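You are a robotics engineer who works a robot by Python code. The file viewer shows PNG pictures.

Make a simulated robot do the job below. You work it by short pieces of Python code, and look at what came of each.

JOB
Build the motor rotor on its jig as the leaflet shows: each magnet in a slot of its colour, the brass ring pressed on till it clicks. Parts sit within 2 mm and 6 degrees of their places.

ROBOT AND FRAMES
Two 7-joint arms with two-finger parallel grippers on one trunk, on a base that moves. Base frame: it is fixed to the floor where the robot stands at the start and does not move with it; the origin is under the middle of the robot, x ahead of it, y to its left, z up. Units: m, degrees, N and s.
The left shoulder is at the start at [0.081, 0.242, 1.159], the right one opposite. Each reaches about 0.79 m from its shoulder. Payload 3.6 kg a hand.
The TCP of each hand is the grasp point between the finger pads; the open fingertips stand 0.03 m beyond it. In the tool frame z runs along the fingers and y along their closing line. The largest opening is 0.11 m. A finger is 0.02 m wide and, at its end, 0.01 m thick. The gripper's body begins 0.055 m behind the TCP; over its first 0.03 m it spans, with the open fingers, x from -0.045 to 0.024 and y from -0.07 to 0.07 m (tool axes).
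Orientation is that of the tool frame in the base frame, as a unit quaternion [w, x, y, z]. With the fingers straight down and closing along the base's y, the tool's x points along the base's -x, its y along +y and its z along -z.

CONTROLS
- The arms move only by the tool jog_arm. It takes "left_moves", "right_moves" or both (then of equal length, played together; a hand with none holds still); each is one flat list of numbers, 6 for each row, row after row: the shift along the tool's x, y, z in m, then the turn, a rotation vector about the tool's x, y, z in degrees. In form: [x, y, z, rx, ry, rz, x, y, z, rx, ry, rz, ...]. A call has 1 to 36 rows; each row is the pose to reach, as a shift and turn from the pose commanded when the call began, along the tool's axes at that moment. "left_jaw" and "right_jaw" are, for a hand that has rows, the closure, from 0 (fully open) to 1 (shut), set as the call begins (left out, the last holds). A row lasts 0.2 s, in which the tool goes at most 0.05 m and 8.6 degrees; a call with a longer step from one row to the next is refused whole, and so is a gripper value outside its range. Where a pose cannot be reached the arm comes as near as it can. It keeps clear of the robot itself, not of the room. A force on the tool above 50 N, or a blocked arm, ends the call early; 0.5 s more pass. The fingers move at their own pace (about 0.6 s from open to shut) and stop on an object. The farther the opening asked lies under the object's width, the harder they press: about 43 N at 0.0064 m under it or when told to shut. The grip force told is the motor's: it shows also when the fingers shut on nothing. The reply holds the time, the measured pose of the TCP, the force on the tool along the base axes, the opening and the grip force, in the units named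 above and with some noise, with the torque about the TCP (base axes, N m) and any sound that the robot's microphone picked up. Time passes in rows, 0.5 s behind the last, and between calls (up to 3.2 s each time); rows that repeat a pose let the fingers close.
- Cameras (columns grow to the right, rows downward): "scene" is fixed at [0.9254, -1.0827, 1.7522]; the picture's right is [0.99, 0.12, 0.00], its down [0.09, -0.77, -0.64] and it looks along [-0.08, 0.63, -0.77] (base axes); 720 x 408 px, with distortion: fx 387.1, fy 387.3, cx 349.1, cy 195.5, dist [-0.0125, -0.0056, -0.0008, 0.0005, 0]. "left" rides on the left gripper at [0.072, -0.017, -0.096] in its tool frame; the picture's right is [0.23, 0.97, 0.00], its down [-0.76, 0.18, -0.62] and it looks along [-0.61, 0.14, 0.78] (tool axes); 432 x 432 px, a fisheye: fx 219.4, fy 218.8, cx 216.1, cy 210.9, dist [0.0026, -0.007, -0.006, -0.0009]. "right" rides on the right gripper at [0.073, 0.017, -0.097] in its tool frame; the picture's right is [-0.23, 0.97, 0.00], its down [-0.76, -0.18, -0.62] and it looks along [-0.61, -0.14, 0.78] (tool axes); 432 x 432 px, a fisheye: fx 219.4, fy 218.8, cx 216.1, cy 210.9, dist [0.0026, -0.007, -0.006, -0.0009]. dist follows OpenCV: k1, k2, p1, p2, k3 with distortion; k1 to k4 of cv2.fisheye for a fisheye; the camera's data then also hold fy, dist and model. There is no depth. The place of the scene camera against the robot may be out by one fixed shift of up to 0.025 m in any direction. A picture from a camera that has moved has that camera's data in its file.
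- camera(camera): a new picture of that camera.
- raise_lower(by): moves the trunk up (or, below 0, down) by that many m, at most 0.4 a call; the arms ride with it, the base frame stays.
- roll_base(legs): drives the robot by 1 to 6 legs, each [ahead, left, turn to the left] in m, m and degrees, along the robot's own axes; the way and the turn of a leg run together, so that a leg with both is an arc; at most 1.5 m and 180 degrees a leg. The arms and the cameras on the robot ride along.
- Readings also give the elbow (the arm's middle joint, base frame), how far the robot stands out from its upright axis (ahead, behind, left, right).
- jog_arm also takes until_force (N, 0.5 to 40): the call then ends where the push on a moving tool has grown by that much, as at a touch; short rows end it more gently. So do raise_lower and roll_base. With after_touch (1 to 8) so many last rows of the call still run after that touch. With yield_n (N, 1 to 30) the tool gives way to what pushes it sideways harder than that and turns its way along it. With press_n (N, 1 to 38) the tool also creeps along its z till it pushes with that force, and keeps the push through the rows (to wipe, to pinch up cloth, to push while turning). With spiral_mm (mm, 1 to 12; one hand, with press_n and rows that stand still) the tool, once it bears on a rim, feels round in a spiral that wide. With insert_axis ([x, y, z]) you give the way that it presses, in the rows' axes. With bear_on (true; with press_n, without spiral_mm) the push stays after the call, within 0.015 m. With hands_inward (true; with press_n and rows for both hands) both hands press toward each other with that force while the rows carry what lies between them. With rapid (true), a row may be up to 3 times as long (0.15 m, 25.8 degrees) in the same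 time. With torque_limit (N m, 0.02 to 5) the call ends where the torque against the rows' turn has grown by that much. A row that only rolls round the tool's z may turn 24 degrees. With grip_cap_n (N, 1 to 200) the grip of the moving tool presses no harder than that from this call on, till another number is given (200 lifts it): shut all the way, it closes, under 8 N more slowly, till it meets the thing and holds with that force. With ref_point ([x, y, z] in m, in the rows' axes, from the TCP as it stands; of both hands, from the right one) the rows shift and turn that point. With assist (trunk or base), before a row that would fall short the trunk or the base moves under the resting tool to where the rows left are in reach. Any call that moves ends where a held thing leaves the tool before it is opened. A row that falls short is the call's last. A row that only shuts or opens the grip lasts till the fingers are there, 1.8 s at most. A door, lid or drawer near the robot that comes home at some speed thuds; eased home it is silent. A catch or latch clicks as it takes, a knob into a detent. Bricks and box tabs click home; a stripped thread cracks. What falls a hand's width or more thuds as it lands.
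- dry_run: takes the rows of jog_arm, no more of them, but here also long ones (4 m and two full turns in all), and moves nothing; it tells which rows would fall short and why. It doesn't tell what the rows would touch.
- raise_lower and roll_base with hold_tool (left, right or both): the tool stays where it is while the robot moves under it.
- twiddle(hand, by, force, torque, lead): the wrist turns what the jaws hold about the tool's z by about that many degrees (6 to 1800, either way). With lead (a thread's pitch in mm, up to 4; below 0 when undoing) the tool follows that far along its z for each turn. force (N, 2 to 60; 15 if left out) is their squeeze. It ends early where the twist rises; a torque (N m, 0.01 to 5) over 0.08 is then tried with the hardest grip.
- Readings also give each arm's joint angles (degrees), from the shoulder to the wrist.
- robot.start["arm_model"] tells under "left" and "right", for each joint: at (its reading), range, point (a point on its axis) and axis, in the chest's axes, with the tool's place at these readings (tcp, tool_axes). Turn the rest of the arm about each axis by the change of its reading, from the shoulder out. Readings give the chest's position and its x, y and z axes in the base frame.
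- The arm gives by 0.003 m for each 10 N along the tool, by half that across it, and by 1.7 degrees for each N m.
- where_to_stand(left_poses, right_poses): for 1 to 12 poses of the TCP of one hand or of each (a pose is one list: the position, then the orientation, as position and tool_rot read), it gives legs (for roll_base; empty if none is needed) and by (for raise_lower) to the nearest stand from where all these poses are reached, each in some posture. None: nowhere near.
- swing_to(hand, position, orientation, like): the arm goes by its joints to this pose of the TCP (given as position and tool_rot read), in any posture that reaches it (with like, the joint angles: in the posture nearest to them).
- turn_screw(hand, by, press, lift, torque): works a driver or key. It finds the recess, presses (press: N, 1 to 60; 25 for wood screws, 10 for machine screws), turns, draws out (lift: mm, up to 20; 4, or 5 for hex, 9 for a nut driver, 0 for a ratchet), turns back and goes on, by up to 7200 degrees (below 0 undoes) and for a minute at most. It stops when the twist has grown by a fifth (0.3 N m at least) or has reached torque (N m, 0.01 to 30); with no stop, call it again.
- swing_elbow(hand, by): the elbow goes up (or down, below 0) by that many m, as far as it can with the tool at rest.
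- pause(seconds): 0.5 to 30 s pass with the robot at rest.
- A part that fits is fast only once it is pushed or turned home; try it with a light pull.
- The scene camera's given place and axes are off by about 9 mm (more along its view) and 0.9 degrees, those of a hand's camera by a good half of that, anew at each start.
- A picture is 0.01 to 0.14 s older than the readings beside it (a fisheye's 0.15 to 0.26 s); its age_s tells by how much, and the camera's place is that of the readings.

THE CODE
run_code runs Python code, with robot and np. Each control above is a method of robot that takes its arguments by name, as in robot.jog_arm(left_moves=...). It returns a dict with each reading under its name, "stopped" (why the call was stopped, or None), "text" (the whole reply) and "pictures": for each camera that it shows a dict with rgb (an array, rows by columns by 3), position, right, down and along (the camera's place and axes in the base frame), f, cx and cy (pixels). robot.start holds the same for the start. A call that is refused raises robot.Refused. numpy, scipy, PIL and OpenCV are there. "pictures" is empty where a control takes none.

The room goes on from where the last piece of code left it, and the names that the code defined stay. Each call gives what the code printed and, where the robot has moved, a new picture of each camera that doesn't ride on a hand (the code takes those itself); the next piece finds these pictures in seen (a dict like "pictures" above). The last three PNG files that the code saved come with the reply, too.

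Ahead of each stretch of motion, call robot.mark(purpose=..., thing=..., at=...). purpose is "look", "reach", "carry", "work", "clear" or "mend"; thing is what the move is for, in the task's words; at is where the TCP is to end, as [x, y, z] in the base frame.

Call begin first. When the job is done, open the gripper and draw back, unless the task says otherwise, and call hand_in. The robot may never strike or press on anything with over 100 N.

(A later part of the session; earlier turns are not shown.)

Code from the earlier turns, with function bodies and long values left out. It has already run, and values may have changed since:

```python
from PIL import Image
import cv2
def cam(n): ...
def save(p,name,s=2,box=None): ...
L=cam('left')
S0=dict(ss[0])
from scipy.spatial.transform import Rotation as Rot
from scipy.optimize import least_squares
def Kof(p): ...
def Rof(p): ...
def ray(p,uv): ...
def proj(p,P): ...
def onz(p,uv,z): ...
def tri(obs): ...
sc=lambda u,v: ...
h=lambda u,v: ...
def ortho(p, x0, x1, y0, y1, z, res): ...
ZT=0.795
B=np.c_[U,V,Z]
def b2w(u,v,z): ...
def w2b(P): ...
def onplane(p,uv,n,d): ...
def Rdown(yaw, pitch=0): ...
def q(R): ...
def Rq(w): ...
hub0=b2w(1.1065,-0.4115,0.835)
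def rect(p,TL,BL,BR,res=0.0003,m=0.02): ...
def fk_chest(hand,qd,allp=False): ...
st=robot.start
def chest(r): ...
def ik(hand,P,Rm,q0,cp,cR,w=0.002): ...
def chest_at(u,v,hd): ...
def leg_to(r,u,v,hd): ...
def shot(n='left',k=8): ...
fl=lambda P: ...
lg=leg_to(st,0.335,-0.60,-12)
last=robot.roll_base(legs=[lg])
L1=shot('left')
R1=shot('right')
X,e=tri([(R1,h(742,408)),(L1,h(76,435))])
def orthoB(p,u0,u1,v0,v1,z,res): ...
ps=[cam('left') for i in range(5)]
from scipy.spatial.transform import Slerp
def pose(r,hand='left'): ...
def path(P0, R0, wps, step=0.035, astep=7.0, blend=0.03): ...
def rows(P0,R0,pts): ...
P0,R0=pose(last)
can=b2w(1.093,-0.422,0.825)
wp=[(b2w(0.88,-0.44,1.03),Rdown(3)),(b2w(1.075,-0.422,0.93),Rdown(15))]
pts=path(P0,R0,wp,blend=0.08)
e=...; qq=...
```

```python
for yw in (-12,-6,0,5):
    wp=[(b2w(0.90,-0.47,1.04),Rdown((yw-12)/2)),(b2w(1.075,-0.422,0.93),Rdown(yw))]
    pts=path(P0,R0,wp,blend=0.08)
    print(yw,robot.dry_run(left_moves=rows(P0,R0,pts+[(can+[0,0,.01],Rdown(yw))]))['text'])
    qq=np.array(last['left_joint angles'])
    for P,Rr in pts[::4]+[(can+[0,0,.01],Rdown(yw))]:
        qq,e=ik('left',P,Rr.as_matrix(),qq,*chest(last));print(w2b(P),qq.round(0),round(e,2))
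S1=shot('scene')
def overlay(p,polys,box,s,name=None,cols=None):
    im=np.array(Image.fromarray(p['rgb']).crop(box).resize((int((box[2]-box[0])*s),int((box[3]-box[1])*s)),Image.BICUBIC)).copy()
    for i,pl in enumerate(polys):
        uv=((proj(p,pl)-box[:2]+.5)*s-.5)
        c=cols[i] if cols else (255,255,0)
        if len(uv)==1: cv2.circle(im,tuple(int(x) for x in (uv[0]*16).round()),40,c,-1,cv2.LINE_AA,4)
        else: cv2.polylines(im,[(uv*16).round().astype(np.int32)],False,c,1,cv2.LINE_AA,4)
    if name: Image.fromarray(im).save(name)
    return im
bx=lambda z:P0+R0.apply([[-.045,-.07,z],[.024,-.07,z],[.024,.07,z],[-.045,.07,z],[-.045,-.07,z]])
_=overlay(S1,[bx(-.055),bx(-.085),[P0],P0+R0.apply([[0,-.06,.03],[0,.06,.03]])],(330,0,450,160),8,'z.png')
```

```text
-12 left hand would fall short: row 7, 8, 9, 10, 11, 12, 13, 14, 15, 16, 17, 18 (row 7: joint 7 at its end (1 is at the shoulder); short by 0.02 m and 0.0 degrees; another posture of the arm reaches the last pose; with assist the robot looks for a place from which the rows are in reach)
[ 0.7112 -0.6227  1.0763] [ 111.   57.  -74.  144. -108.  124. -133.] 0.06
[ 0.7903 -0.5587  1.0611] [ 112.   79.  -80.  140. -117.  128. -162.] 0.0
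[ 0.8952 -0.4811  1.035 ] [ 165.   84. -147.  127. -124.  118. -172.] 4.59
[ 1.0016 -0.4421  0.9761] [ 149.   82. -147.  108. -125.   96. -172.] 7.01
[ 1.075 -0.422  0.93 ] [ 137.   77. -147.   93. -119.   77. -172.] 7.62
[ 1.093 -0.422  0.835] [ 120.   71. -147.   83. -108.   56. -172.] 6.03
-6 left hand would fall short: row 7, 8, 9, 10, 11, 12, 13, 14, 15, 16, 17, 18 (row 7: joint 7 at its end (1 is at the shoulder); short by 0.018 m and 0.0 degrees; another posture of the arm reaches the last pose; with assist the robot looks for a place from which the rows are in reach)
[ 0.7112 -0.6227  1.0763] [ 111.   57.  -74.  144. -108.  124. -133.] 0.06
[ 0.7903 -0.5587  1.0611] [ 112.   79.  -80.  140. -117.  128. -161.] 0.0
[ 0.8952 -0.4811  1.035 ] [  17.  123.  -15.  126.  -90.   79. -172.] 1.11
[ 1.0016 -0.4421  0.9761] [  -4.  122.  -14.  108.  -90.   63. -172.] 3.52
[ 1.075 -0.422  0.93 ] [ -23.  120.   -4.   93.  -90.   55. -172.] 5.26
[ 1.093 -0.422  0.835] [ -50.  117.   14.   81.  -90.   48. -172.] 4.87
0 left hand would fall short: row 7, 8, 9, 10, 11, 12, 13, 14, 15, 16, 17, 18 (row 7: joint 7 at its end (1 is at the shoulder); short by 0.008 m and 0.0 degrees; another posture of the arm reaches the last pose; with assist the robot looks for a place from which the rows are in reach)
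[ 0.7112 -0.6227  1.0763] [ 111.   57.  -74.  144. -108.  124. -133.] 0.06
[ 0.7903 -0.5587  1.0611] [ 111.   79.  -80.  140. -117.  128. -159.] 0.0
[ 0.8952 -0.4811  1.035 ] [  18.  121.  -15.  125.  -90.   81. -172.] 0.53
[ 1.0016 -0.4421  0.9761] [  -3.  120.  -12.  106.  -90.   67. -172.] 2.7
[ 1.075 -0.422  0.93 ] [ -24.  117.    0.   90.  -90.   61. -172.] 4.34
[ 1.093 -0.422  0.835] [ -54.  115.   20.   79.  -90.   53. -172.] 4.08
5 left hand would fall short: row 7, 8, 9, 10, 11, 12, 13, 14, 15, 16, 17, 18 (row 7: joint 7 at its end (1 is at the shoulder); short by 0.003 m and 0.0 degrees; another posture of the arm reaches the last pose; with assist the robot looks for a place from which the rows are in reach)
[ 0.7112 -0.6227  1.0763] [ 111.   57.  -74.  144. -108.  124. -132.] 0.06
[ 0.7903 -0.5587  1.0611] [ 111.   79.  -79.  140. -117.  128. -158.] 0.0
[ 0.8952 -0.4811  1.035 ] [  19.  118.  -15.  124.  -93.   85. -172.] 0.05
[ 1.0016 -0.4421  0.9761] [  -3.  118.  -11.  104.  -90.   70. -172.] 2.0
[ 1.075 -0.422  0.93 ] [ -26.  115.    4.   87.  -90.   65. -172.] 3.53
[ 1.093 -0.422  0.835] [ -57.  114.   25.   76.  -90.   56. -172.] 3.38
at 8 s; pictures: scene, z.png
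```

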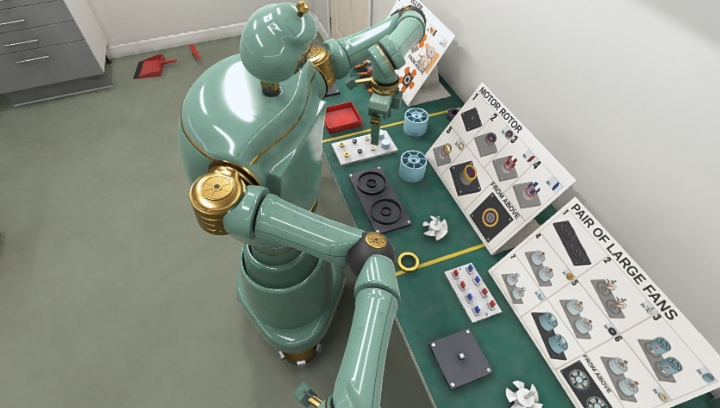

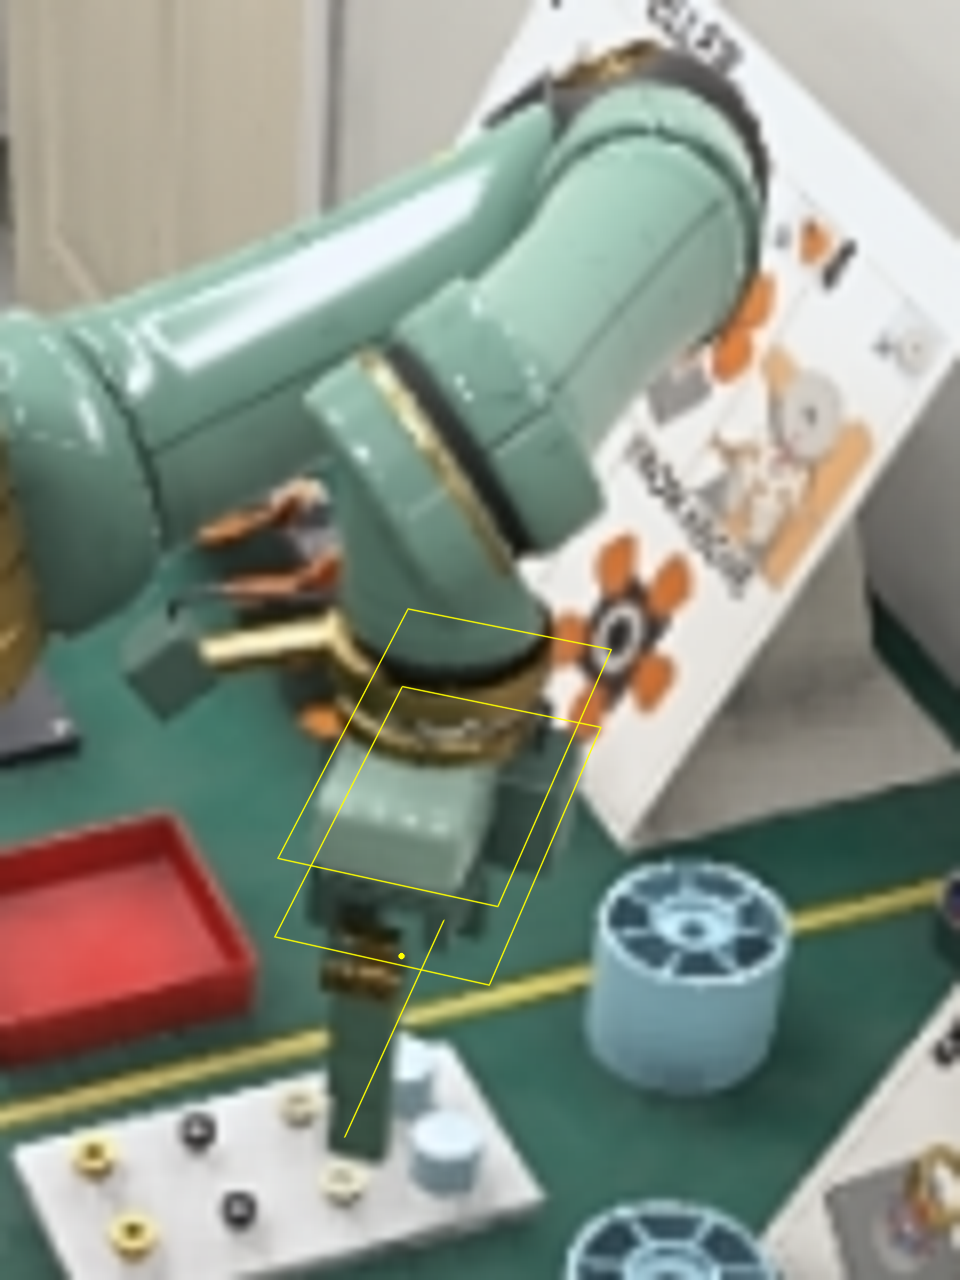

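```python
for yw in (45,55,65):
    wp=[(b2w(0.91,-0.47,1.04),Rdown(yw*0.75)),(b2w(1.07,-0.428,0.93),Rdown(yw))]
    pts=path(P0,R0,wp,blend=0.08,astep=6.5)
    print(yw,len(pts),robot.dry_run(left_moves=rows(P0,R0,pts+[(can+[0,0,.01],Rdown(yw))]))['text'])
    qq=np.array(last['left_joint angles'])
    for P,Rr in pts[::4]+[(can+[0,0,.01],Rdown(yw))]:
        qq,e=ik('left',P,Rr.as_matrix(),qq,*chest(last));print(w2b(P),qq.round(0),round(e,2),'cam',w2b(P+Rr.apply([.072,-.017,-.096])))
```

```text
45 17 every row is in reach
[ 0.7112 -0.6231  1.0764] [ 111.   57.  -74.  144. -108.  124. -130.] 0.04 cam [ 0.6432 -0.5947  1.1725]
[ 0.7909 -0.5618  1.0618] [ 111.   78.  -79.  140. -117.  128. -142.] 0.0 cam [ 0.7174 -0.555   1.1579]
[ 0.8959 -0.4857  1.0377] [ 106.   92.  -82.  123. -128.  127. -150.] 0.0 cam [ 0.8254 -0.5081  1.1338]
[ 0.9992 -0.4466  0.9787] [ 100.   88.  -88.   99. -126.  112. -153.] 0.0 cam [ 0.9333 -0.4802  1.0747]
[ 1.07  -0.428  0.93 ] [  93.   79.  -90.   77. -121.  101. -156.] 0.0 cam [ 1.0073 -0.4672  1.026 ]
[ 1.093 -0.422  0.835] [  80.   71.  -89.   62. -112.   85. -157.] 0.0 cam [ 1.0303 -0.4612  0.931 ]
55 18 every row is in reach
[ 0.7101 -0.624   1.0766] [ 111.   57.  -73.  144. -108.  124. -130.] 0.04 cam [ 0.642  -0.5957  1.1728]
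[ 0.7819 -0.5687  1.0635] [ 111.   76.  -78.  141. -116.  128. -138.] 0.0 cam [ 0.7083 -0.5632  1.1596]
[ 0.8782 -0.4964  1.0438] [ 107.   91.  -81.  127. -127.  129. -144.] 0.0 cam [ 0.8087 -0.5216  1.1399]
[ 0.9785 -0.452   0.9929] [ 101.   90.  -87.  105. -127.  115. -144.] 0.0 cam [ 0.9173 -0.4935  1.0889]
[ 1.0574 -0.4313  0.9387] [  94.   81.  -89.   82. -122.  103. -145.] 0.0 cam [ 1.0014 -0.4798  1.0347]
[ 1.093 -0.422  0.835] [  80.   71.  -89.   62. -112.   85. -147.] 0.0 cam [ 1.038  -0.4715  0.931 ]
65 19 every row is in reach
[ 0.7089 -0.6249  1.0768] [ 111.   56.  -73.  144. -108.  124. -129.] 0.04 cam [ 0.6407 -0.5967  1.173 ]
[ 0.7723 -0.5761  1.0652] [ 111.   74.  -77.  142. -115.  127. -134.] 0.0 cam [ 0.6987 -0.5708  1.1613]
[ 0.858  -0.5103  1.0493] [ 108.   89.  -81.  130. -125.  129. -138.] 0.0 cam [ 0.7888 -0.5361  1.1453]
[ 0.955  -0.4589  1.0084] [ 103.   91.  -86.  111. -128.  119. -136.] 0.0 cam [ 0.8984 -0.5066  1.1044]
[ 1.0411 -0.4356  0.9499] [  96.   83.  -89.   87. -124.  105. -135.] 0.0 cam [ 0.9926 -0.4915  1.0459]
[ 1.093 -0.422  0.835] [  80.   71.  -88.   62. -112.   85. -137.] 0.0 cam [ 1.0474 -0.4803  0.931 ]
at 8 s; pictures: scene
```

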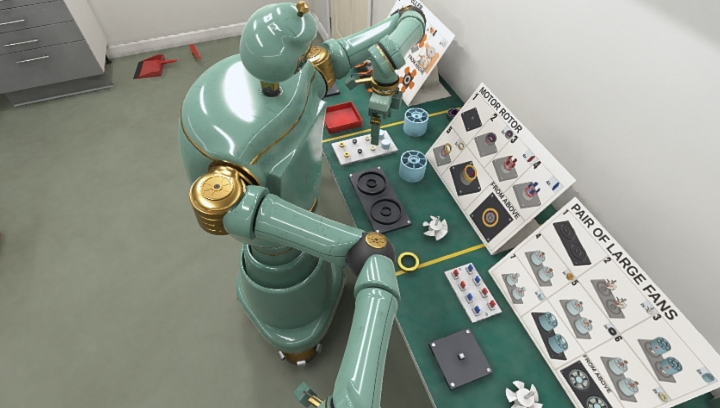

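```python
CMD=[P0.copy(),R0]   # tracked commanded pose
LOG=[]
def brief(r):
    P,Rr=pose(r)
    print('t',r['clock'],'stop',r['stopped'],'| uvz',w2b(P),'rot',(Rr*Rdown(26.3).inv()).as_euler('xyz',degrees=True).round(1),'F',r['left_ft_force'],'T',r['left_torque'],'open',r['left_opening'],'grip',r['left_grasp_force'],'q',r['left_joint angles'])
    known=('clock','left_','right_','trunk travel','robot x','stands out','chest ')
    for l in r['text'].split('\n'):
        if not l.startswith(known): print('   >>',l)
def go(wps,jaw=None,step=0.035,astep=6.5,blend=0.03,hold=0,dry=True,**kw):
    global last
    P0,R0=pose(last)
    pts=path(P0,R0,wps,step,astep,blend);pts+=[pts[-1]]*hold
    rw=rows(P0,R0,pts)
    if dry:
        t=robot.dry_run(left_moves=rw)['text']
        if 'every row' not in t: raise Exception(t)
    if jaw is not None: kw['left_jaw']=jaw
    last=robot.jog_arm(left_moves=rw,**kw);LOG.append((wps[-1],last));brief(last);return last
robot.mark(purpose='reach',thing='rotor can',at=fl(can+[0,0,.01]))
go([(b2w(0.91,-0.47,1.04),Rdown(32)),(b2w(1.07,-0.428,0.915),Rdown(43))],jaw=0.22,blend=0.08)
print(last['pictures'].keys(),last['left_elbow'],last['chest position'])
L2=shot('left');save(L2,'l.png',3)
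```

```text
t 12.2 stop None | uvz [ 1.0686 -0.4263  0.9139] rot [-0.   0.2 16.4] F [0.4, -0.1, -0.1] T [0.01, -0.01, -0.03] open 0.0864 grip 0.0 q [96.6, 78.8, -96.2, 76.5, -117.7, 97.0, -156.9]
   >> left joints allow a turn about the tool's z of: [10.0, -330.0]
dict_keys([]) [0.8628, 0.1105, 1.1516] [0.6402, -0.3951, 1.1632]
at 12 s; pictures: scene, l.png
```

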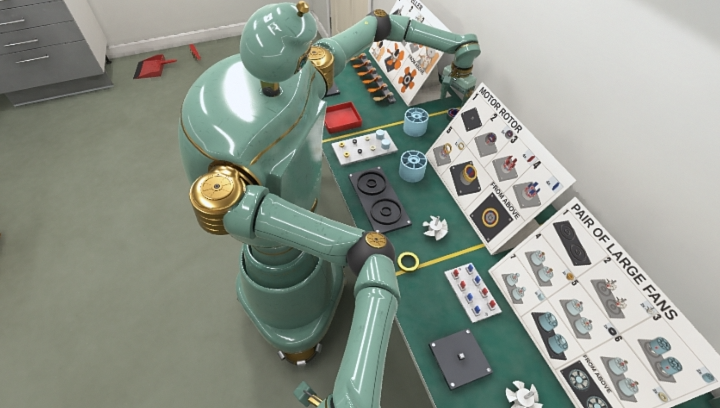

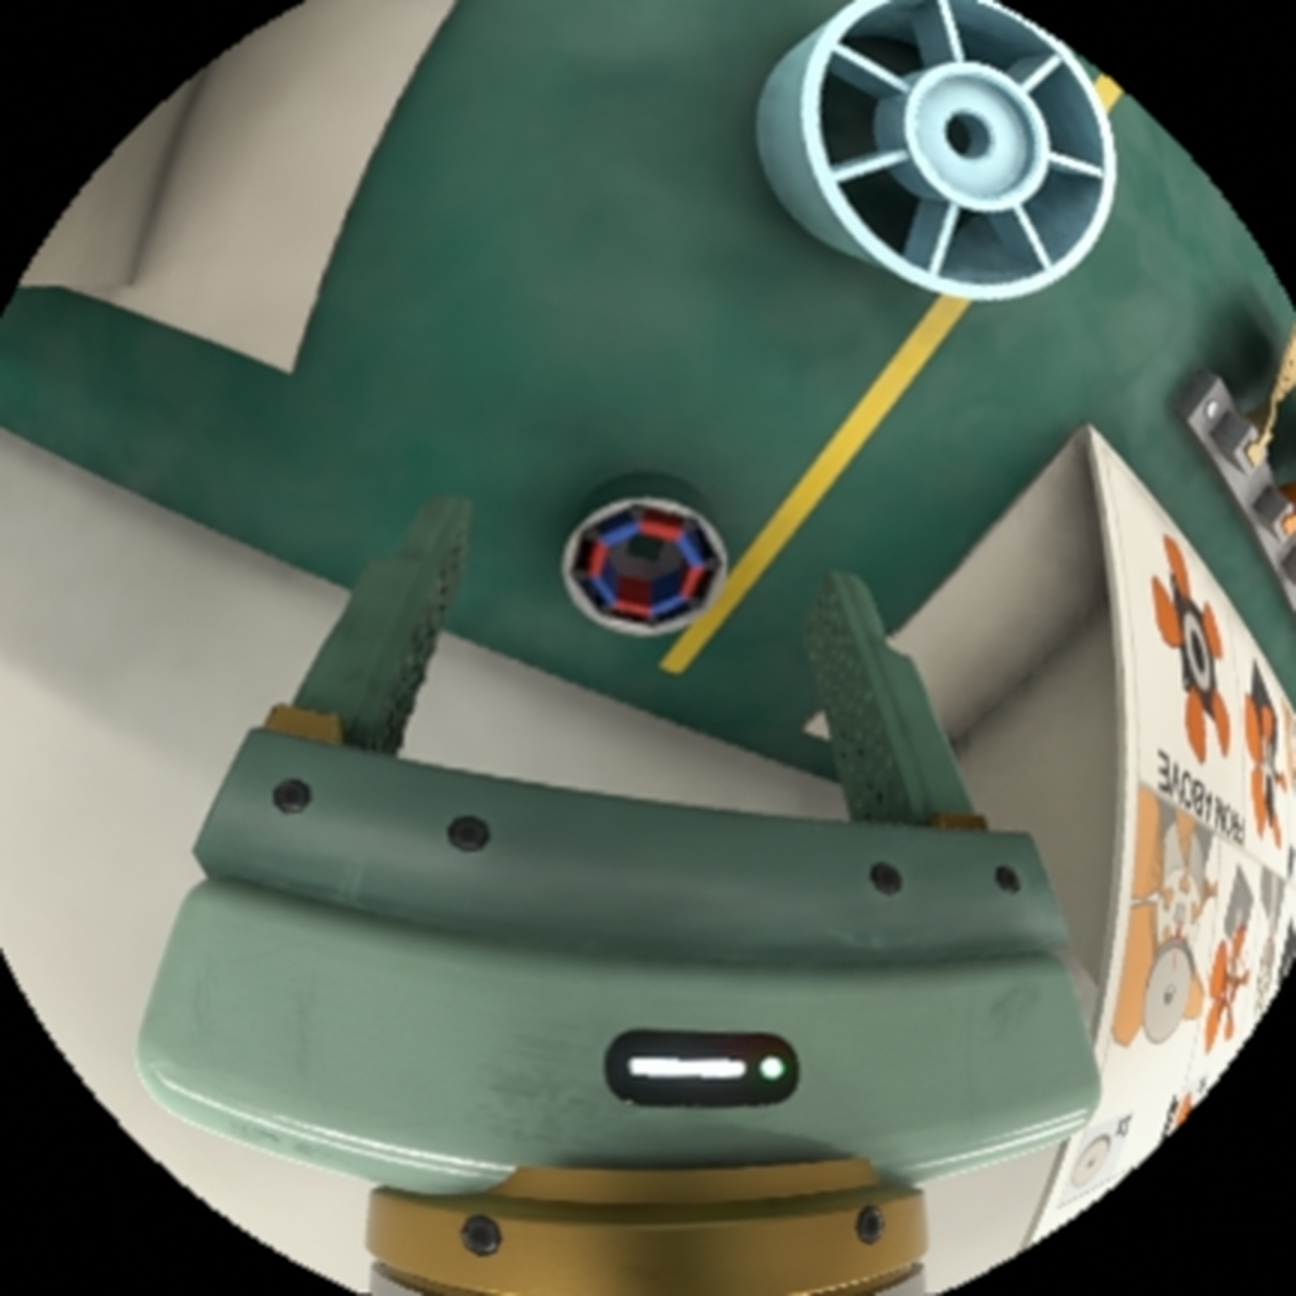

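```python
def tag(p,r):
    p['tcp'],p['R']=pose(r);p['open']=r['left_opening'];return p
L1['tcp'],L1['R']=P0,R0;L1['open']=0.11;tag(L2,last);tag(L,st)
def intool(p):
    o=dict(p);Ri=p['R'].inv()
    o['position']=Ri.apply(p['position']-p['tcp'])
    for k in ('right','down','along'): o[k]=Ri.apply(p[k])
    return o
for p in (L,L1,L2):
    t=intool(p);print(t['position'],t['right'],t['along'])
def fing(op):
    return [np.array([[.01,s*op/2,-.04],[.01,s*op/2,.03],[-.01,s*op/2,.03],[-.01,s*op/2,-.04]]) for s in (-1,1)]
a=overlay(intool(L1),fing(.11),(50,145,370,300),5)
b=overlay(intool(L2),fing(.086),(50,145,370,300),5)
Image.fromarray(np.vstack([a,b])).save('z.png')
save(L2,'z2.png',14,(175,145,255,225))
h3=lambda u,v:((u+.5)/3-.5,(v+.5)/3-.5)
z12=lambda u,v:(320+(u+.5)/12-.5,150+(v+.5)/12-.5)
for n,a,b in [('can',z12(440,958),h3(646,566)),('lineend',z12(545,984),h3(670,669)),('pBR',z12(853,260),h3(1088,424)),('foot',z12(785,888),h3(803,731)),('fan',z12(503,515),h3(976,135))]:
    X,e=tri([(L1,a),(L2,b)]);print(n,w2b(X),e)
```

```text
[ 0.0707 -0.0188 -0.0962] [0.2261 0.9741 0.0013] [-0.6066  0.1398  0.7826]
[ 0.0711 -0.0177 -0.0945] [ 0.2271  0.9739 -0.002 ] [-0.6047  0.1427  0.7835]
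[ 0.0719 -0.0172 -0.0962] [0.2281 0.9736 0.0013] [-0.6066  0.1411  0.7824]
can [ 1.123  -0.4035  0.7993] [0.0056, 0.0056]
lineend [ 1.1754 -0.3613  0.7814] [0.0059, 0.0059]
pBR [ 0.9764 -0.2884  0.7951] [0.0057, 0.0057]
foot [ 1.1639 -0.2938  0.7964] [0.0066, 0.0066]
fan [ 0.9469 -0.4151  0.8523] [0.0063, 0.0063]
at 12 s; pictures: z.png, z2.png
```

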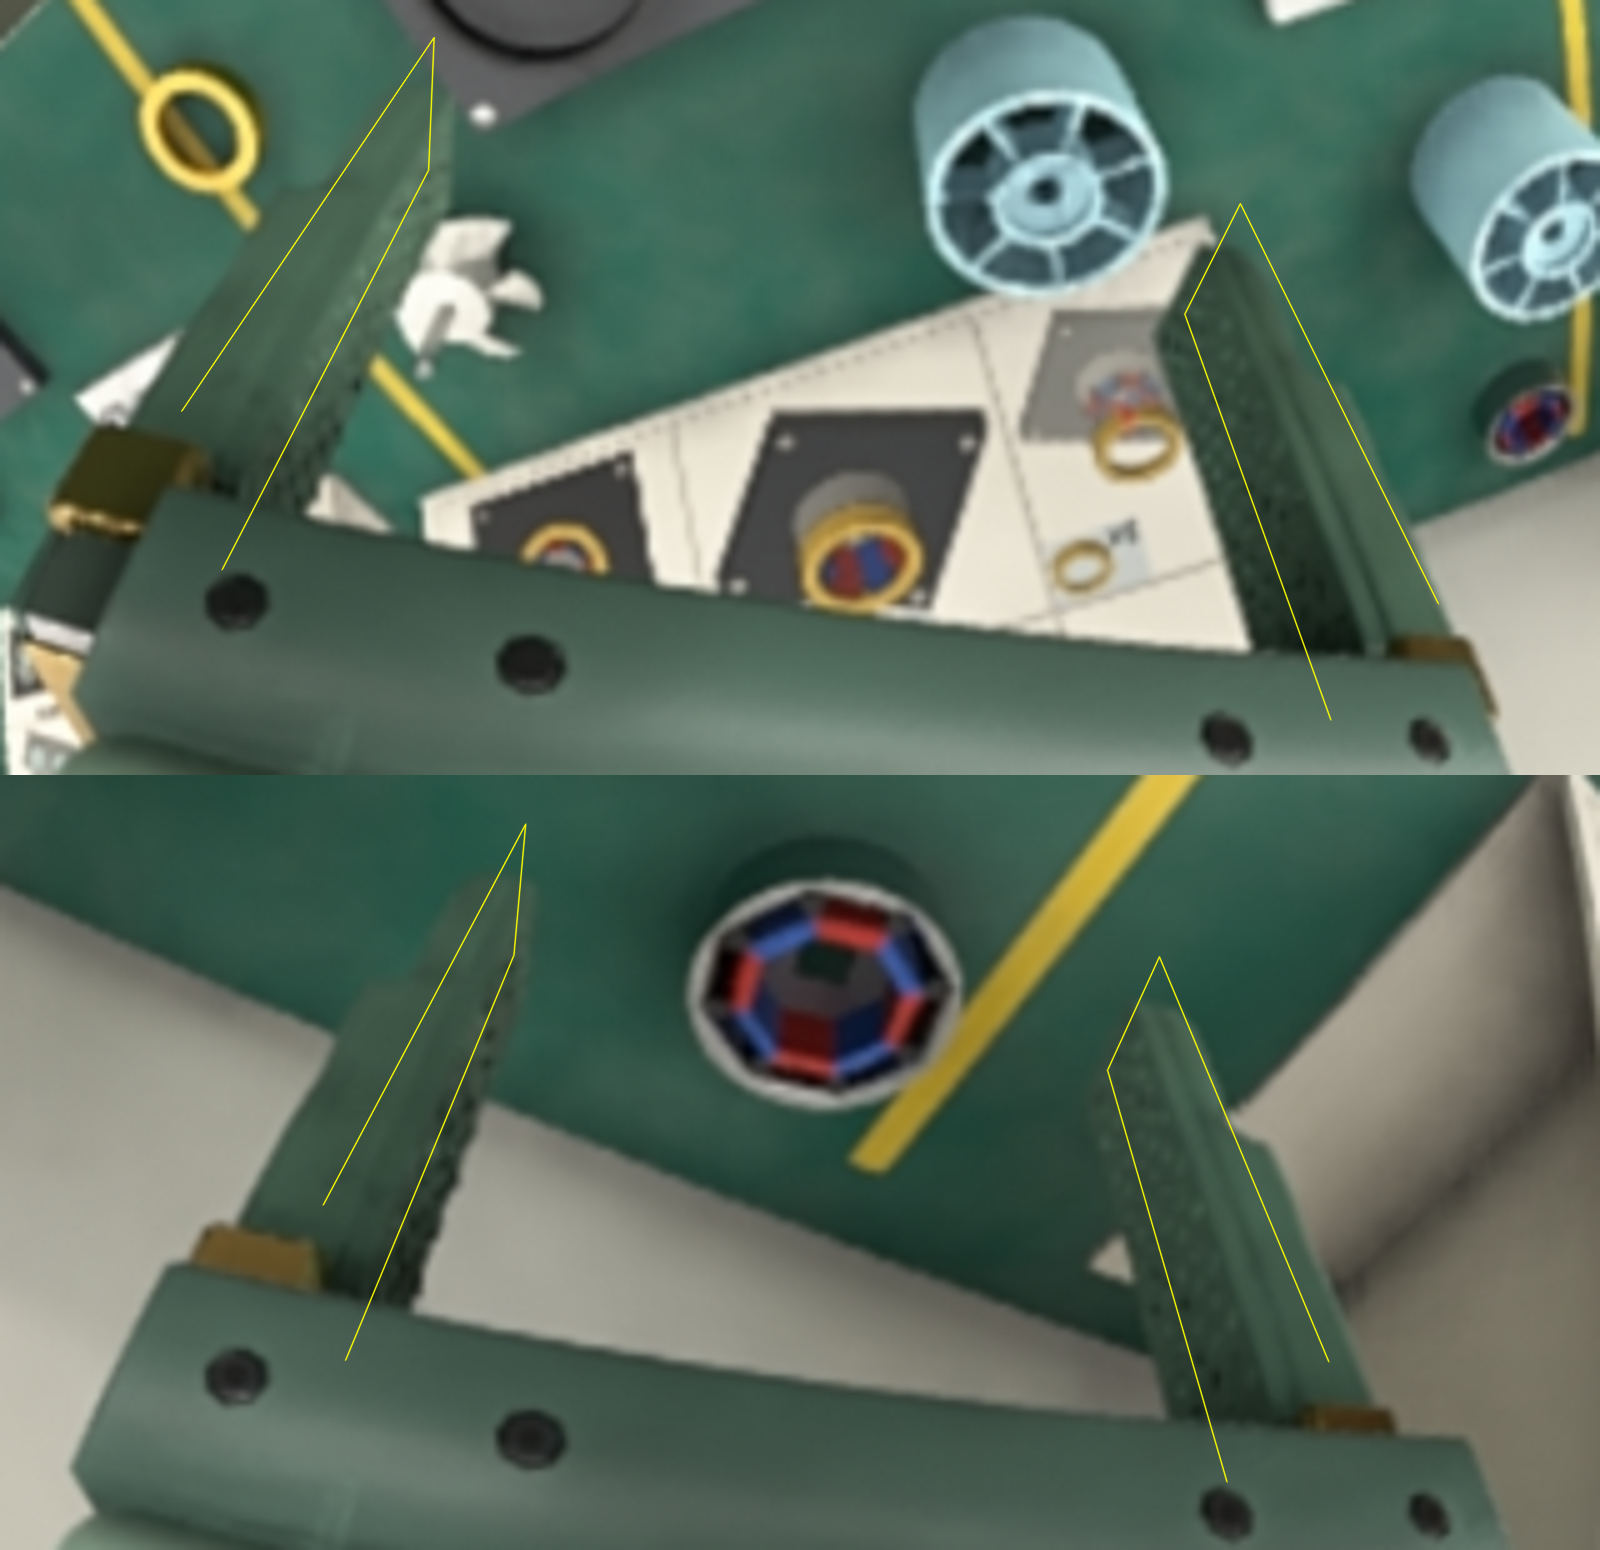

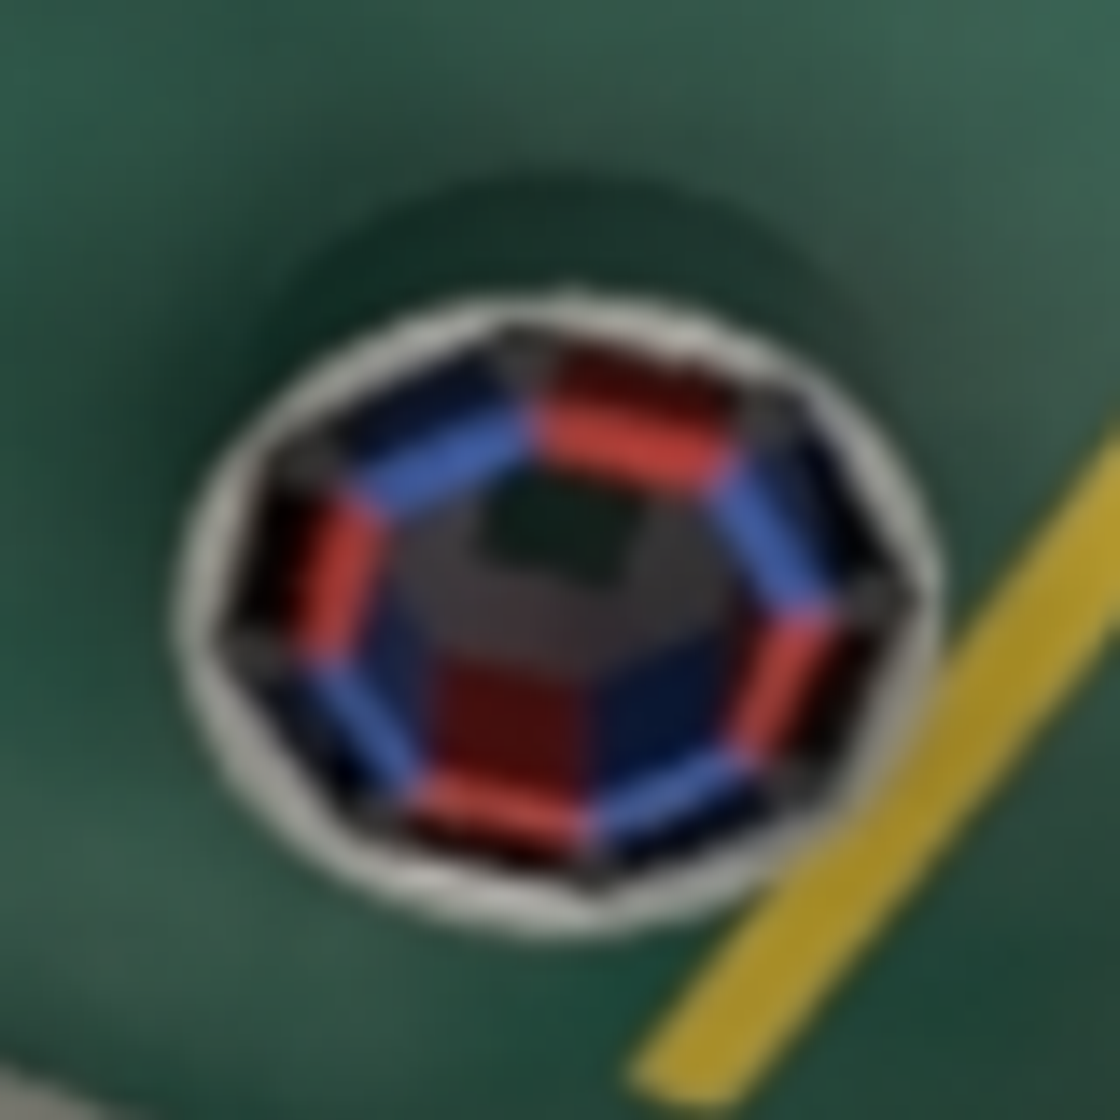

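```python
def patches(items,name,r=10,s=12,cols=6):
    tiles=[]
    for lab,p,uv in items:
        n=2*r*s
        M=np.array([[1/s,0,uv[0]-r],[0,1/s,uv[1]-r]])
        t=cv2.warpAffine(p['rgb'],M,(n,n),flags=cv2.INTER_CUBIC|cv2.WARP_INVERSE_MAP).copy()
        cv2.drawMarker(t,(n//2,n//2),(255,0,255),cv2.MARKER_CROSS,12,1);cv2.putText(t,lab,(3,15),0,0.5,(255,0,255),1)
        cv2.rectangle(t,(0,0),(n-1,n-1),(0,0,0),1);tiles.append(t)
    while len(tiles)%cols: tiles.append(np.zeros_like(tiles[0]))
    Image.fromarray(np.vstack([np.hstack(tiles[i:i+cols]) for i in range(0,len(tiles),cols)])).save(name)
VIEWS={'S':S0,'L1':L1,'L2':L2}
OBS={'can':{'L1':z12(440,958),'L2':(175+558.5/14-.5,145+615.5/14-.5),'S':(425+470/16-.5,85+442/16-.5)},
'lineend':{'L1':z12(545,984),'L2':h3(670,669)},
'pBR':{'L1':z12(853,260),'L2':h3(1088,424),'S':sc(556,422)},
'foot':{'L1':z12(785,888),'L2':h3(803,731),'S':sc(726,383)},
'fan':{'L1':z12(503,515),'L2':h3(976,135),'S':sc(586,462)},
'rscrew':{'L1':h(810,302),'L2':h3(1212,408),'S':sc(487,399)},
'js1':{'L1':h(476,125),'S':sc(323,703)},'js2':{'L1':h(522,231),'S':sc(436,672)},'js3':{'L1':h(236,253),'S':sc(431,926)},'js4':{'L1':h(293,335),'S':sc(555,887)},
'ring':{'L1':h(180,342),'S':sc(553,1045)},'peg':{'L1':h(76,435),'S':sc(766,1424)},
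'line':{'L1':h(129,284),'S':sc(443,1118)},'line2':{'L1':h(661,24),'S':sc(203,568)},
'n1':{'L1':h(640,94),'S':sc(288,578)},'n2':{'L1':h(586,108),'S':sc(306,617)},'n3':{'L1':h(657,146),'S':sc(339,565)},'n4':{'L1':h(604,161),'S':sc(360,604)}}
patches([(k+' '+v,VIEWS[v],uv) for k in OBS for v,uv in OBS[k].items()],'z.png',r=8,s=12,cols=8)
def enh(p,box,s,lo=20,hi=130):
    a=np.clip((p['f32']-lo)/(hi-lo)*255,0,255).astype(np.uint8)
    return np.array(Image.fromarray(a).crop(box).resize(((box[2]-box[0])*s,(box[3]-box[1])*s),Image.BICUBIC))
L['f32']=L['rgb'].astype(np.float32)
Image.fromarray(np.vstack([np.hstack([enh(L,(100,150,160,210),10,30,160),enh(L,(265,180,325,240),10,30,160)]),np.hstack([enh(L2,(115,155,175,215),10),enh(L2,(250,180,310,240),10)])])).save('z2.png')
```

```text
at 12 s; pictures: z.png, z2.png
```

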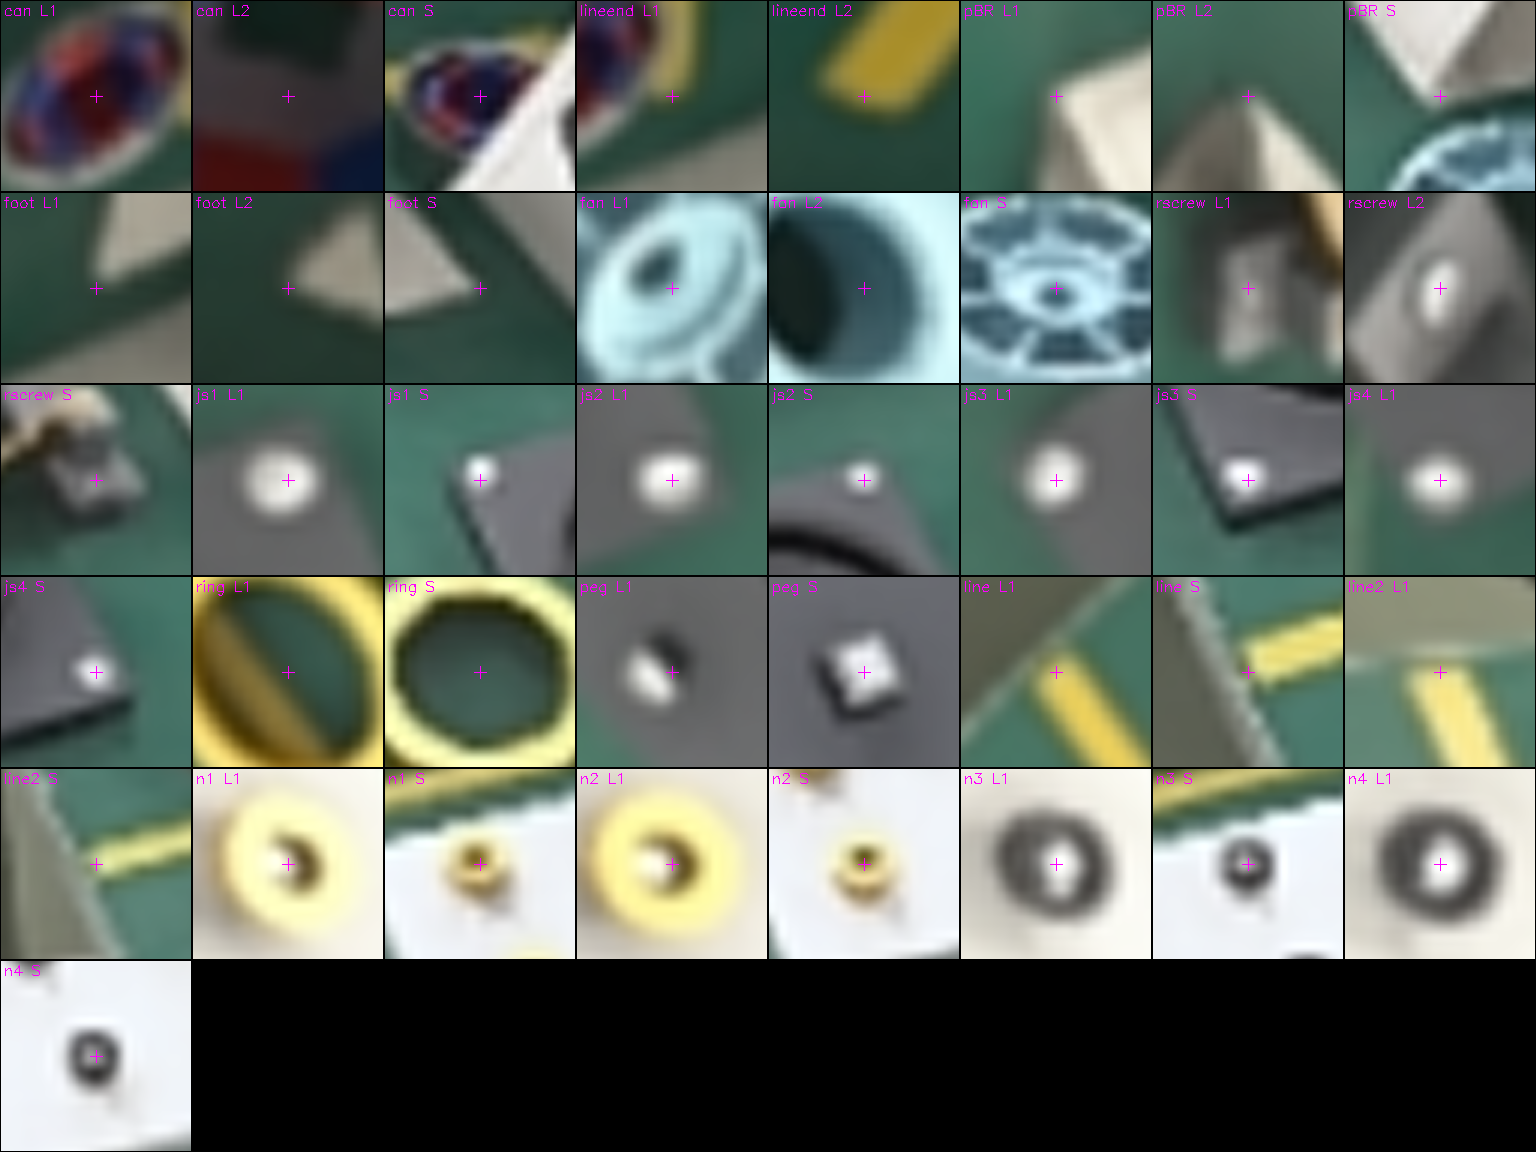

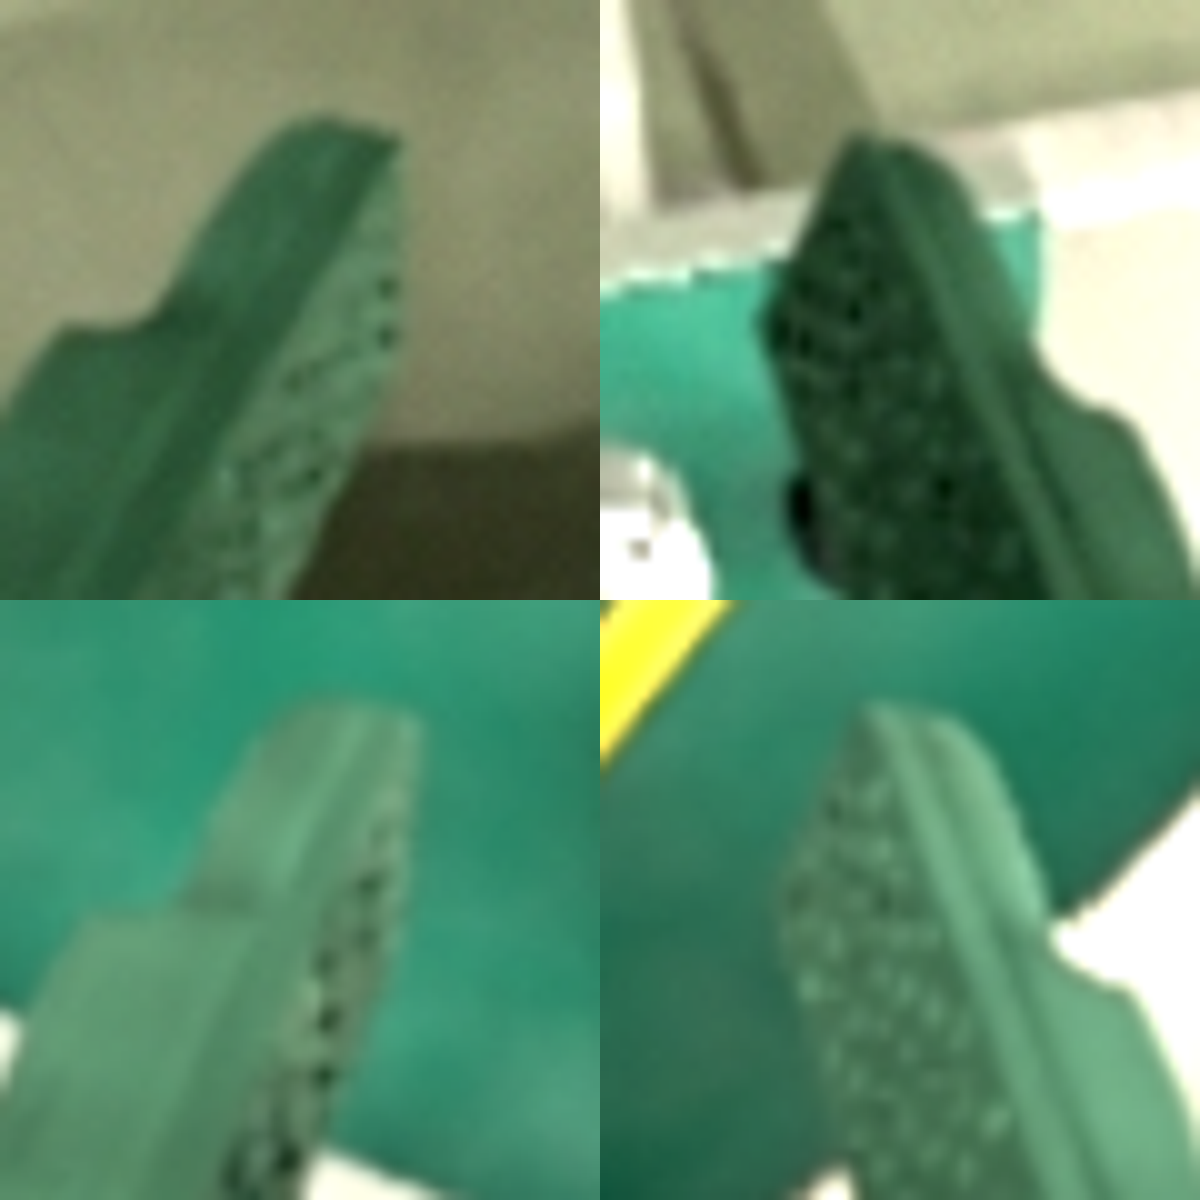

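```python
def adj(k,v,du,dv): OBS[k][v]=(OBS[k][v][0]+du/12,OBS[k][v][1]+dv/12)
adj('lineend','L2',-6,12);adj('pBR','S',-8,10);adj('pBR','L1',-2,-6);adj('pBR','L2',2,-4);adj('js1','L1',-7,2);adj('js1','S',0,-8);adj('js2','S',0,-3);adj('js3','S',-6,-5);adj('js3','L1',-2,-3);adj('peg','L1',-20,3);adj('peg','S',2,-6)
adj('line','L1',-6,-10);adj('line','S',0,-5);adj('line2','L1',-4,-4);adj('line2','S',-6,0);adj('n1','S',-2,-3);adj('n2','L1',-4,-2);adj('foot','L1',-2,-4);adj('fan','S',0,-4);adj('rscrew','L2',-2,5)
z10=lambda x0,y0,u,v:(x0+(u+.5)/10-.5,y0+(v+.5)/10-.5)
FOBS=[(0.11,-1,1,z10(100,150,402,138),.4),(0.11,-1,-1,z10(100,150,400,345),1.5),(0.11,1,1,z10(265,180,253,133),.4),(0.11,1,-1,z10(265,180,157,322),.6),
      (0.086,-1,1,z10(115,155,423,112),.5),(0.086,-1,-1,z10(115,155,408,325),1.5),(0.086,1,1,z10(250,180,265,103),.5),(0.086,1,-1,z10(250,180,172,290),.8)]
def orth(p):
    u,_,vt=np.linalg.svd(Rof(p));return u@vt
MN=dict(L2);MN['position']=np.array([0.072,-0.0172,-0.0962])
_m=np.mean([Rof(intool(p)) for p in (L,L1,L2)],0);MN['right'],MN['down'],MN['along']=_m.T
def corr(p,x):
    # x: shift (camera axes), rotvec (camera axes), optional focal scale
    o=dict(p);Rm=orth(p);o['position']=np.array(p['position'])+Rm@x[:3]
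    o['right'],o['down'],o['along']=(Rm@Rot.from_rotvec(x[3:6]).as_matrix()).T
    if len(x)>6: o['f']=p['f']*(1+x[6]);o['fy']=p['fy']*(1+x[6])
    return o
names=list(OBS)
X0=np.array([tri([(VIEWS[v],uv) for v,uv in OBS[k].items()])[0] for k in names])
def res(x,show=False):
    xl,xs,fw,fz,zt=x[:7],x[7:14],x[14],x[15],x[16];pv=x[17:29].reshape(2,6);X=x[29:].reshape(-1,3)
    cs={'S':corr(S0,xs),'L1':corr(corr(L1,pv[0]),xl),'L2':corr(corr(L2,pv[1]),xl)}
    r=[xl[:3]/.004,xl[3:6]/.007,[xl[6]/.004],xs[:3]/.012,xs[3:6]/.012,[xs[6]/.004],[(fw-.01)/.001,(fz-.03)/.001],(pv/np.r_[[.0005]*3,[.001]*3]).ravel()]
    for k,P in zip(names,X):
        for v,uv in OBS[k].items():
            e=(proj(cs[v],P)[0]-uv);r.append(e/.4)
            if show and np.abs(e).max()>.5: print(k,v,e)
        if k in('lineend','line','line2'): r.append([(P[2]-zt)/.0005])
        if k in('foot','pBR'): r.append([(P[2]-zt-.001)/.002])
    m=corr(MN,xl)
    for op,s,sx,uv,sg in FOBS:
        e=proj(m,[sx*fw,s*op/2,fz])[0]-uv;r.append(e/sg)
        if show: print('f',e)
    return np.concatenate(r)
s=least_squares(res,np.r_[np.zeros(14),.01,.03,.795,np.zeros(12),X0.ravel()],x_scale=0.001,loss='soft_l1',f_scale=2)
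res(s.x,True);sd=np.sqrt(np.diag(np.linalg.inv(s.jac.T@s.jac)))
print(s.cost);print(s.x[:7],sd[:7]);print(s.x[7:14]);print(s.x[14:17],sd[14:17]);print(s.x[17:29])
for k,P,d in zip(names,s.x[29:].reshape(-1,3),sd[29:].reshape(-1,3)): print(k,w2b(P),d)
XL=s.x[:7].copy();XS=s.x[7:14].copy();print(corr(MN,XL)['position'])
```

```text
can S [0.6705 0.2506]
pBR S [-0.9916 -0.4976]
f [ 0.1879 -0.3018]
f [-0.5421  1.0427]
f [0.0595 0.2218]
f [ 0.2218 -0.2184]
f [-0.1526  0.0967]
f [-0.6263  0.8085]
f [-0.3322 -0.1021]
f [0.0688 0.2791]
19.52483278051222
[ 0.0001 -0.0061 -0.009  -0.0101  0.0051  0.0007 -0.0065] [0.0006 0.001  0.0011 0.0052 0.0032 0.0026 0.0039]
[ 0.0026 -0.0074  0.0076 -0.004  -0.0064  0.0069  0.0003]
[0.0092 0.0301 0.7987] [0.0002 0.001  0.0027]
[ 0.0001  0.0002 -0.0003 -0.0003  0.0004  0.     -0.0001 -0.0003  0.0002  0.0002 -0.0002 -0.0001]
can [ 1.104  -0.4071  0.8213] [0.0014 0.0018 0.0034]
lineend [ 1.1603 -0.3632  0.7987] [0.0015 0.0021 0.0028]
pBR [ 0.9667 -0.2862  0.8017] [0.0011 0.0014 0.0021]
foot [ 1.1606 -0.2864  0.8004] [0.0014 0.0032 0.0031]
fan [ 0.938  -0.4148  0.8614] [0.0009 0.0007 0.0017]
rscrew [ 0.9179 -0.2429  0.8109] [0.0012 0.0014 0.0019]
js1 [ 0.6352 -0.5653  0.8134] [0.0014 0.0011 0.0039]
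js2 [ 0.7342 -0.5648  0.8123] [0.0014 0.0013 0.0039]
js3 [ 0.6352 -0.7976  0.8119] [0.0018 0.002  0.0031]
js4 [ 0.7343 -0.7975  0.811 ] [0.0019 0.0017 0.0031]
ring [ 0.678  -0.9173  0.8089] [0.0022 0.0026 0.0031]
peg [ 0.6852 -1.1916  0.821 ] [0.0031 0.004  0.004 ]
line [ 0.5887 -0.9363  0.7985] [0.0022 0.003  0.0028]
line2 [ 0.5878 -0.3644  0.7987] [0.0022 0.0021 0.0028]
n1 [ 0.6499 -0.4272  0.8239] [0.0016 0.0027 0.0052]
n2 [ 0.65   -0.4779  0.8224] [0.0014 0.0019 0.0046]
n3 [ 0.6974 -0.427   0.8226] [0.0013 0.0031 0.0054]
n4 [ 0.6975 -0.479   0.8228] [0.0012 0.0021 0.0046]
[ 0.0821 -0.0195 -0.0994]
at 12 s; pictures: none, as the robot has not moved
```

```python
ZT=0.799
C2=corr(L2,XL)
z14=lambda u,v:(175+(u+.5)/14-.5,145+(v+.5)/14-.5)
top=[z14(*p) for p in [(172,615),(205,490),(300,385),(430,315),(570,292),(710,320),(830,395),(915,500),(945,615),(860,830),(700,915),(550,938),(400,905),(270,825),(195,720)]]
bot=[z14(*p) for p in [(290,295),(400,210),(560,172),(720,205),(830,285)]]
def f(x):
    a=w2b(onz(C2,top,x[3]));b=w2b(onz(C2,bot,ZT))
    return np.r_[np.hypot(*(a[:,:2]-x[:2]).T)-x[2],np.hypot(*(b[:,:2]-x[:2]).T)-x[2]]*1000
sC=least_squares(f,[1.1,-.41,.027,.825],x_scale=.001);print(sC.x,sC.fun)
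cu,cv_,cr,cz=sC.x
Image.fromarray(orthoB(C2,cu-.035,cu+.035,cv_-.035,cv_+.035,cz,0.00007)).save('z.png')
print('back edge',w2b(onz(C2,[h3(0,425),h3(350,592),h3(600,690),h3(835,782)],ZT)))
```

```text
[ 1.1074 -0.405   0.0293  0.8195] [ 0.3603  0.2305 -0.1784  0.0582  0.3613  0.1059 -0.4235 -0.2841 -0.0716  0.6768 -0.1358  0.0215 -0.3292 -0.1283  0.1352 -0.6885 -0.0501  0.3761
  0.2433 -0.2795]
back edge [[ 1.1884 -0.728   0.799 ]
 [ 1.1889 -0.5045  0.799 ]
 [ 1.1854 -0.3844  0.799 ]
 [ 1.1864 -0.2408  0.799 ]]
at 12 s; pictures: z.png
```

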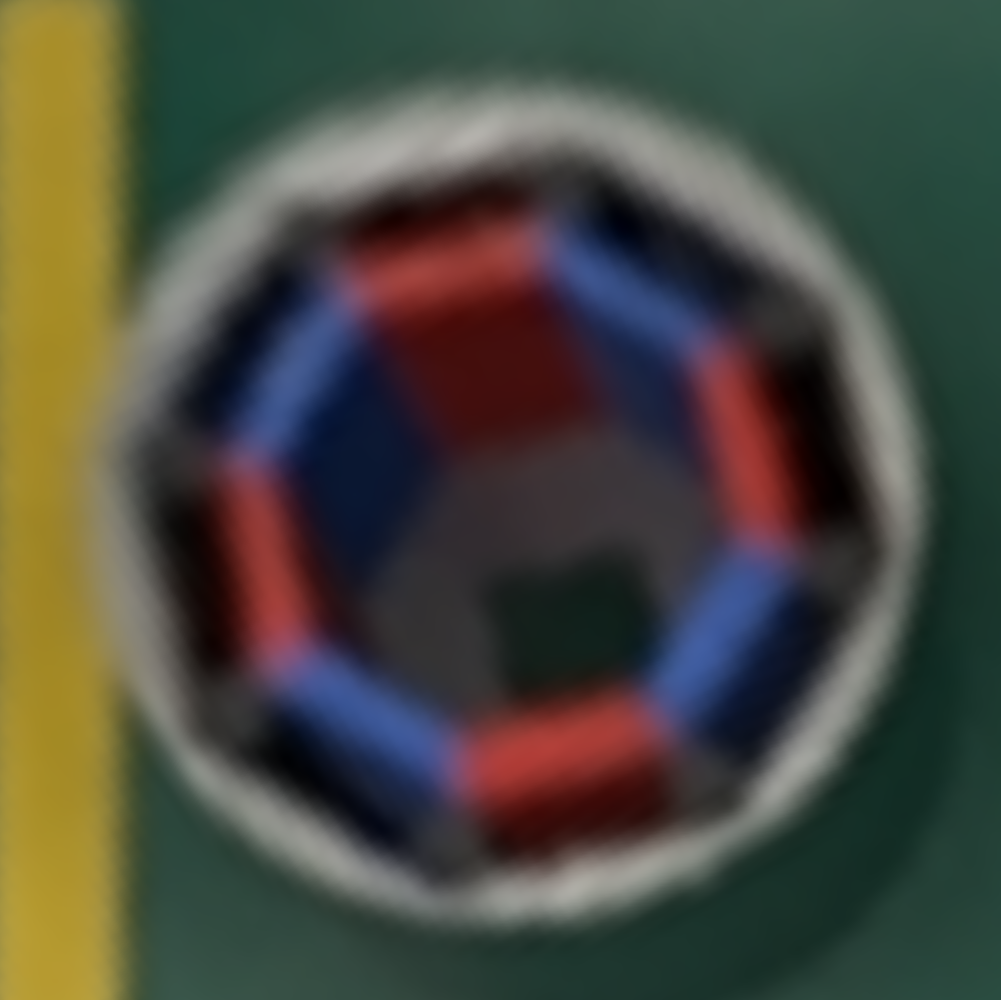

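```python
Rb=lambda a:Rdown(26.3+a)
tgt=b2w(1.1055,-0.406,0.840)
robot.mark(purpose='reach',thing='rotor can',at=fl(tgt))
go([(b2w(1.1035,-0.407,0.875),Rb(17)),(tgt,Rb(17))],step=0.018)
L3=tag(shot('left'),last);save(L3,'l.png',3)
def circ(c,r,z,n=64): a=np.linspace(0,2*np.pi,n+1);return np.c_[c[0]+r*np.cos(a),c[1]+r*np.sin(a),np.full(n+1,z)]
C3=corr(L3,XL)
_=overlay(C3,[circ((cu,cv_),cr,cz)@B.T,circ((cu,cv_),cr,ZT)@B.T],(130,100,310,250),8,'z.png')
```

```text
t 14.3 stop None | uvz [ 1.107  -0.4062  0.8433] rot [ 0.4 -0.2 17.4] F [-0.9, 0.1, -0.8] T [0.0, 0.02, 0.02] open 0.0864 grip 0.1 q [85.4, 69.8, -95.7, 56.0, -108.0, 84.4, -162.9]
   >> left joints allow a turn about the tool's z of: [10.0, -340.0]
at 14 s; pictures: scene, l.png, z.png
```

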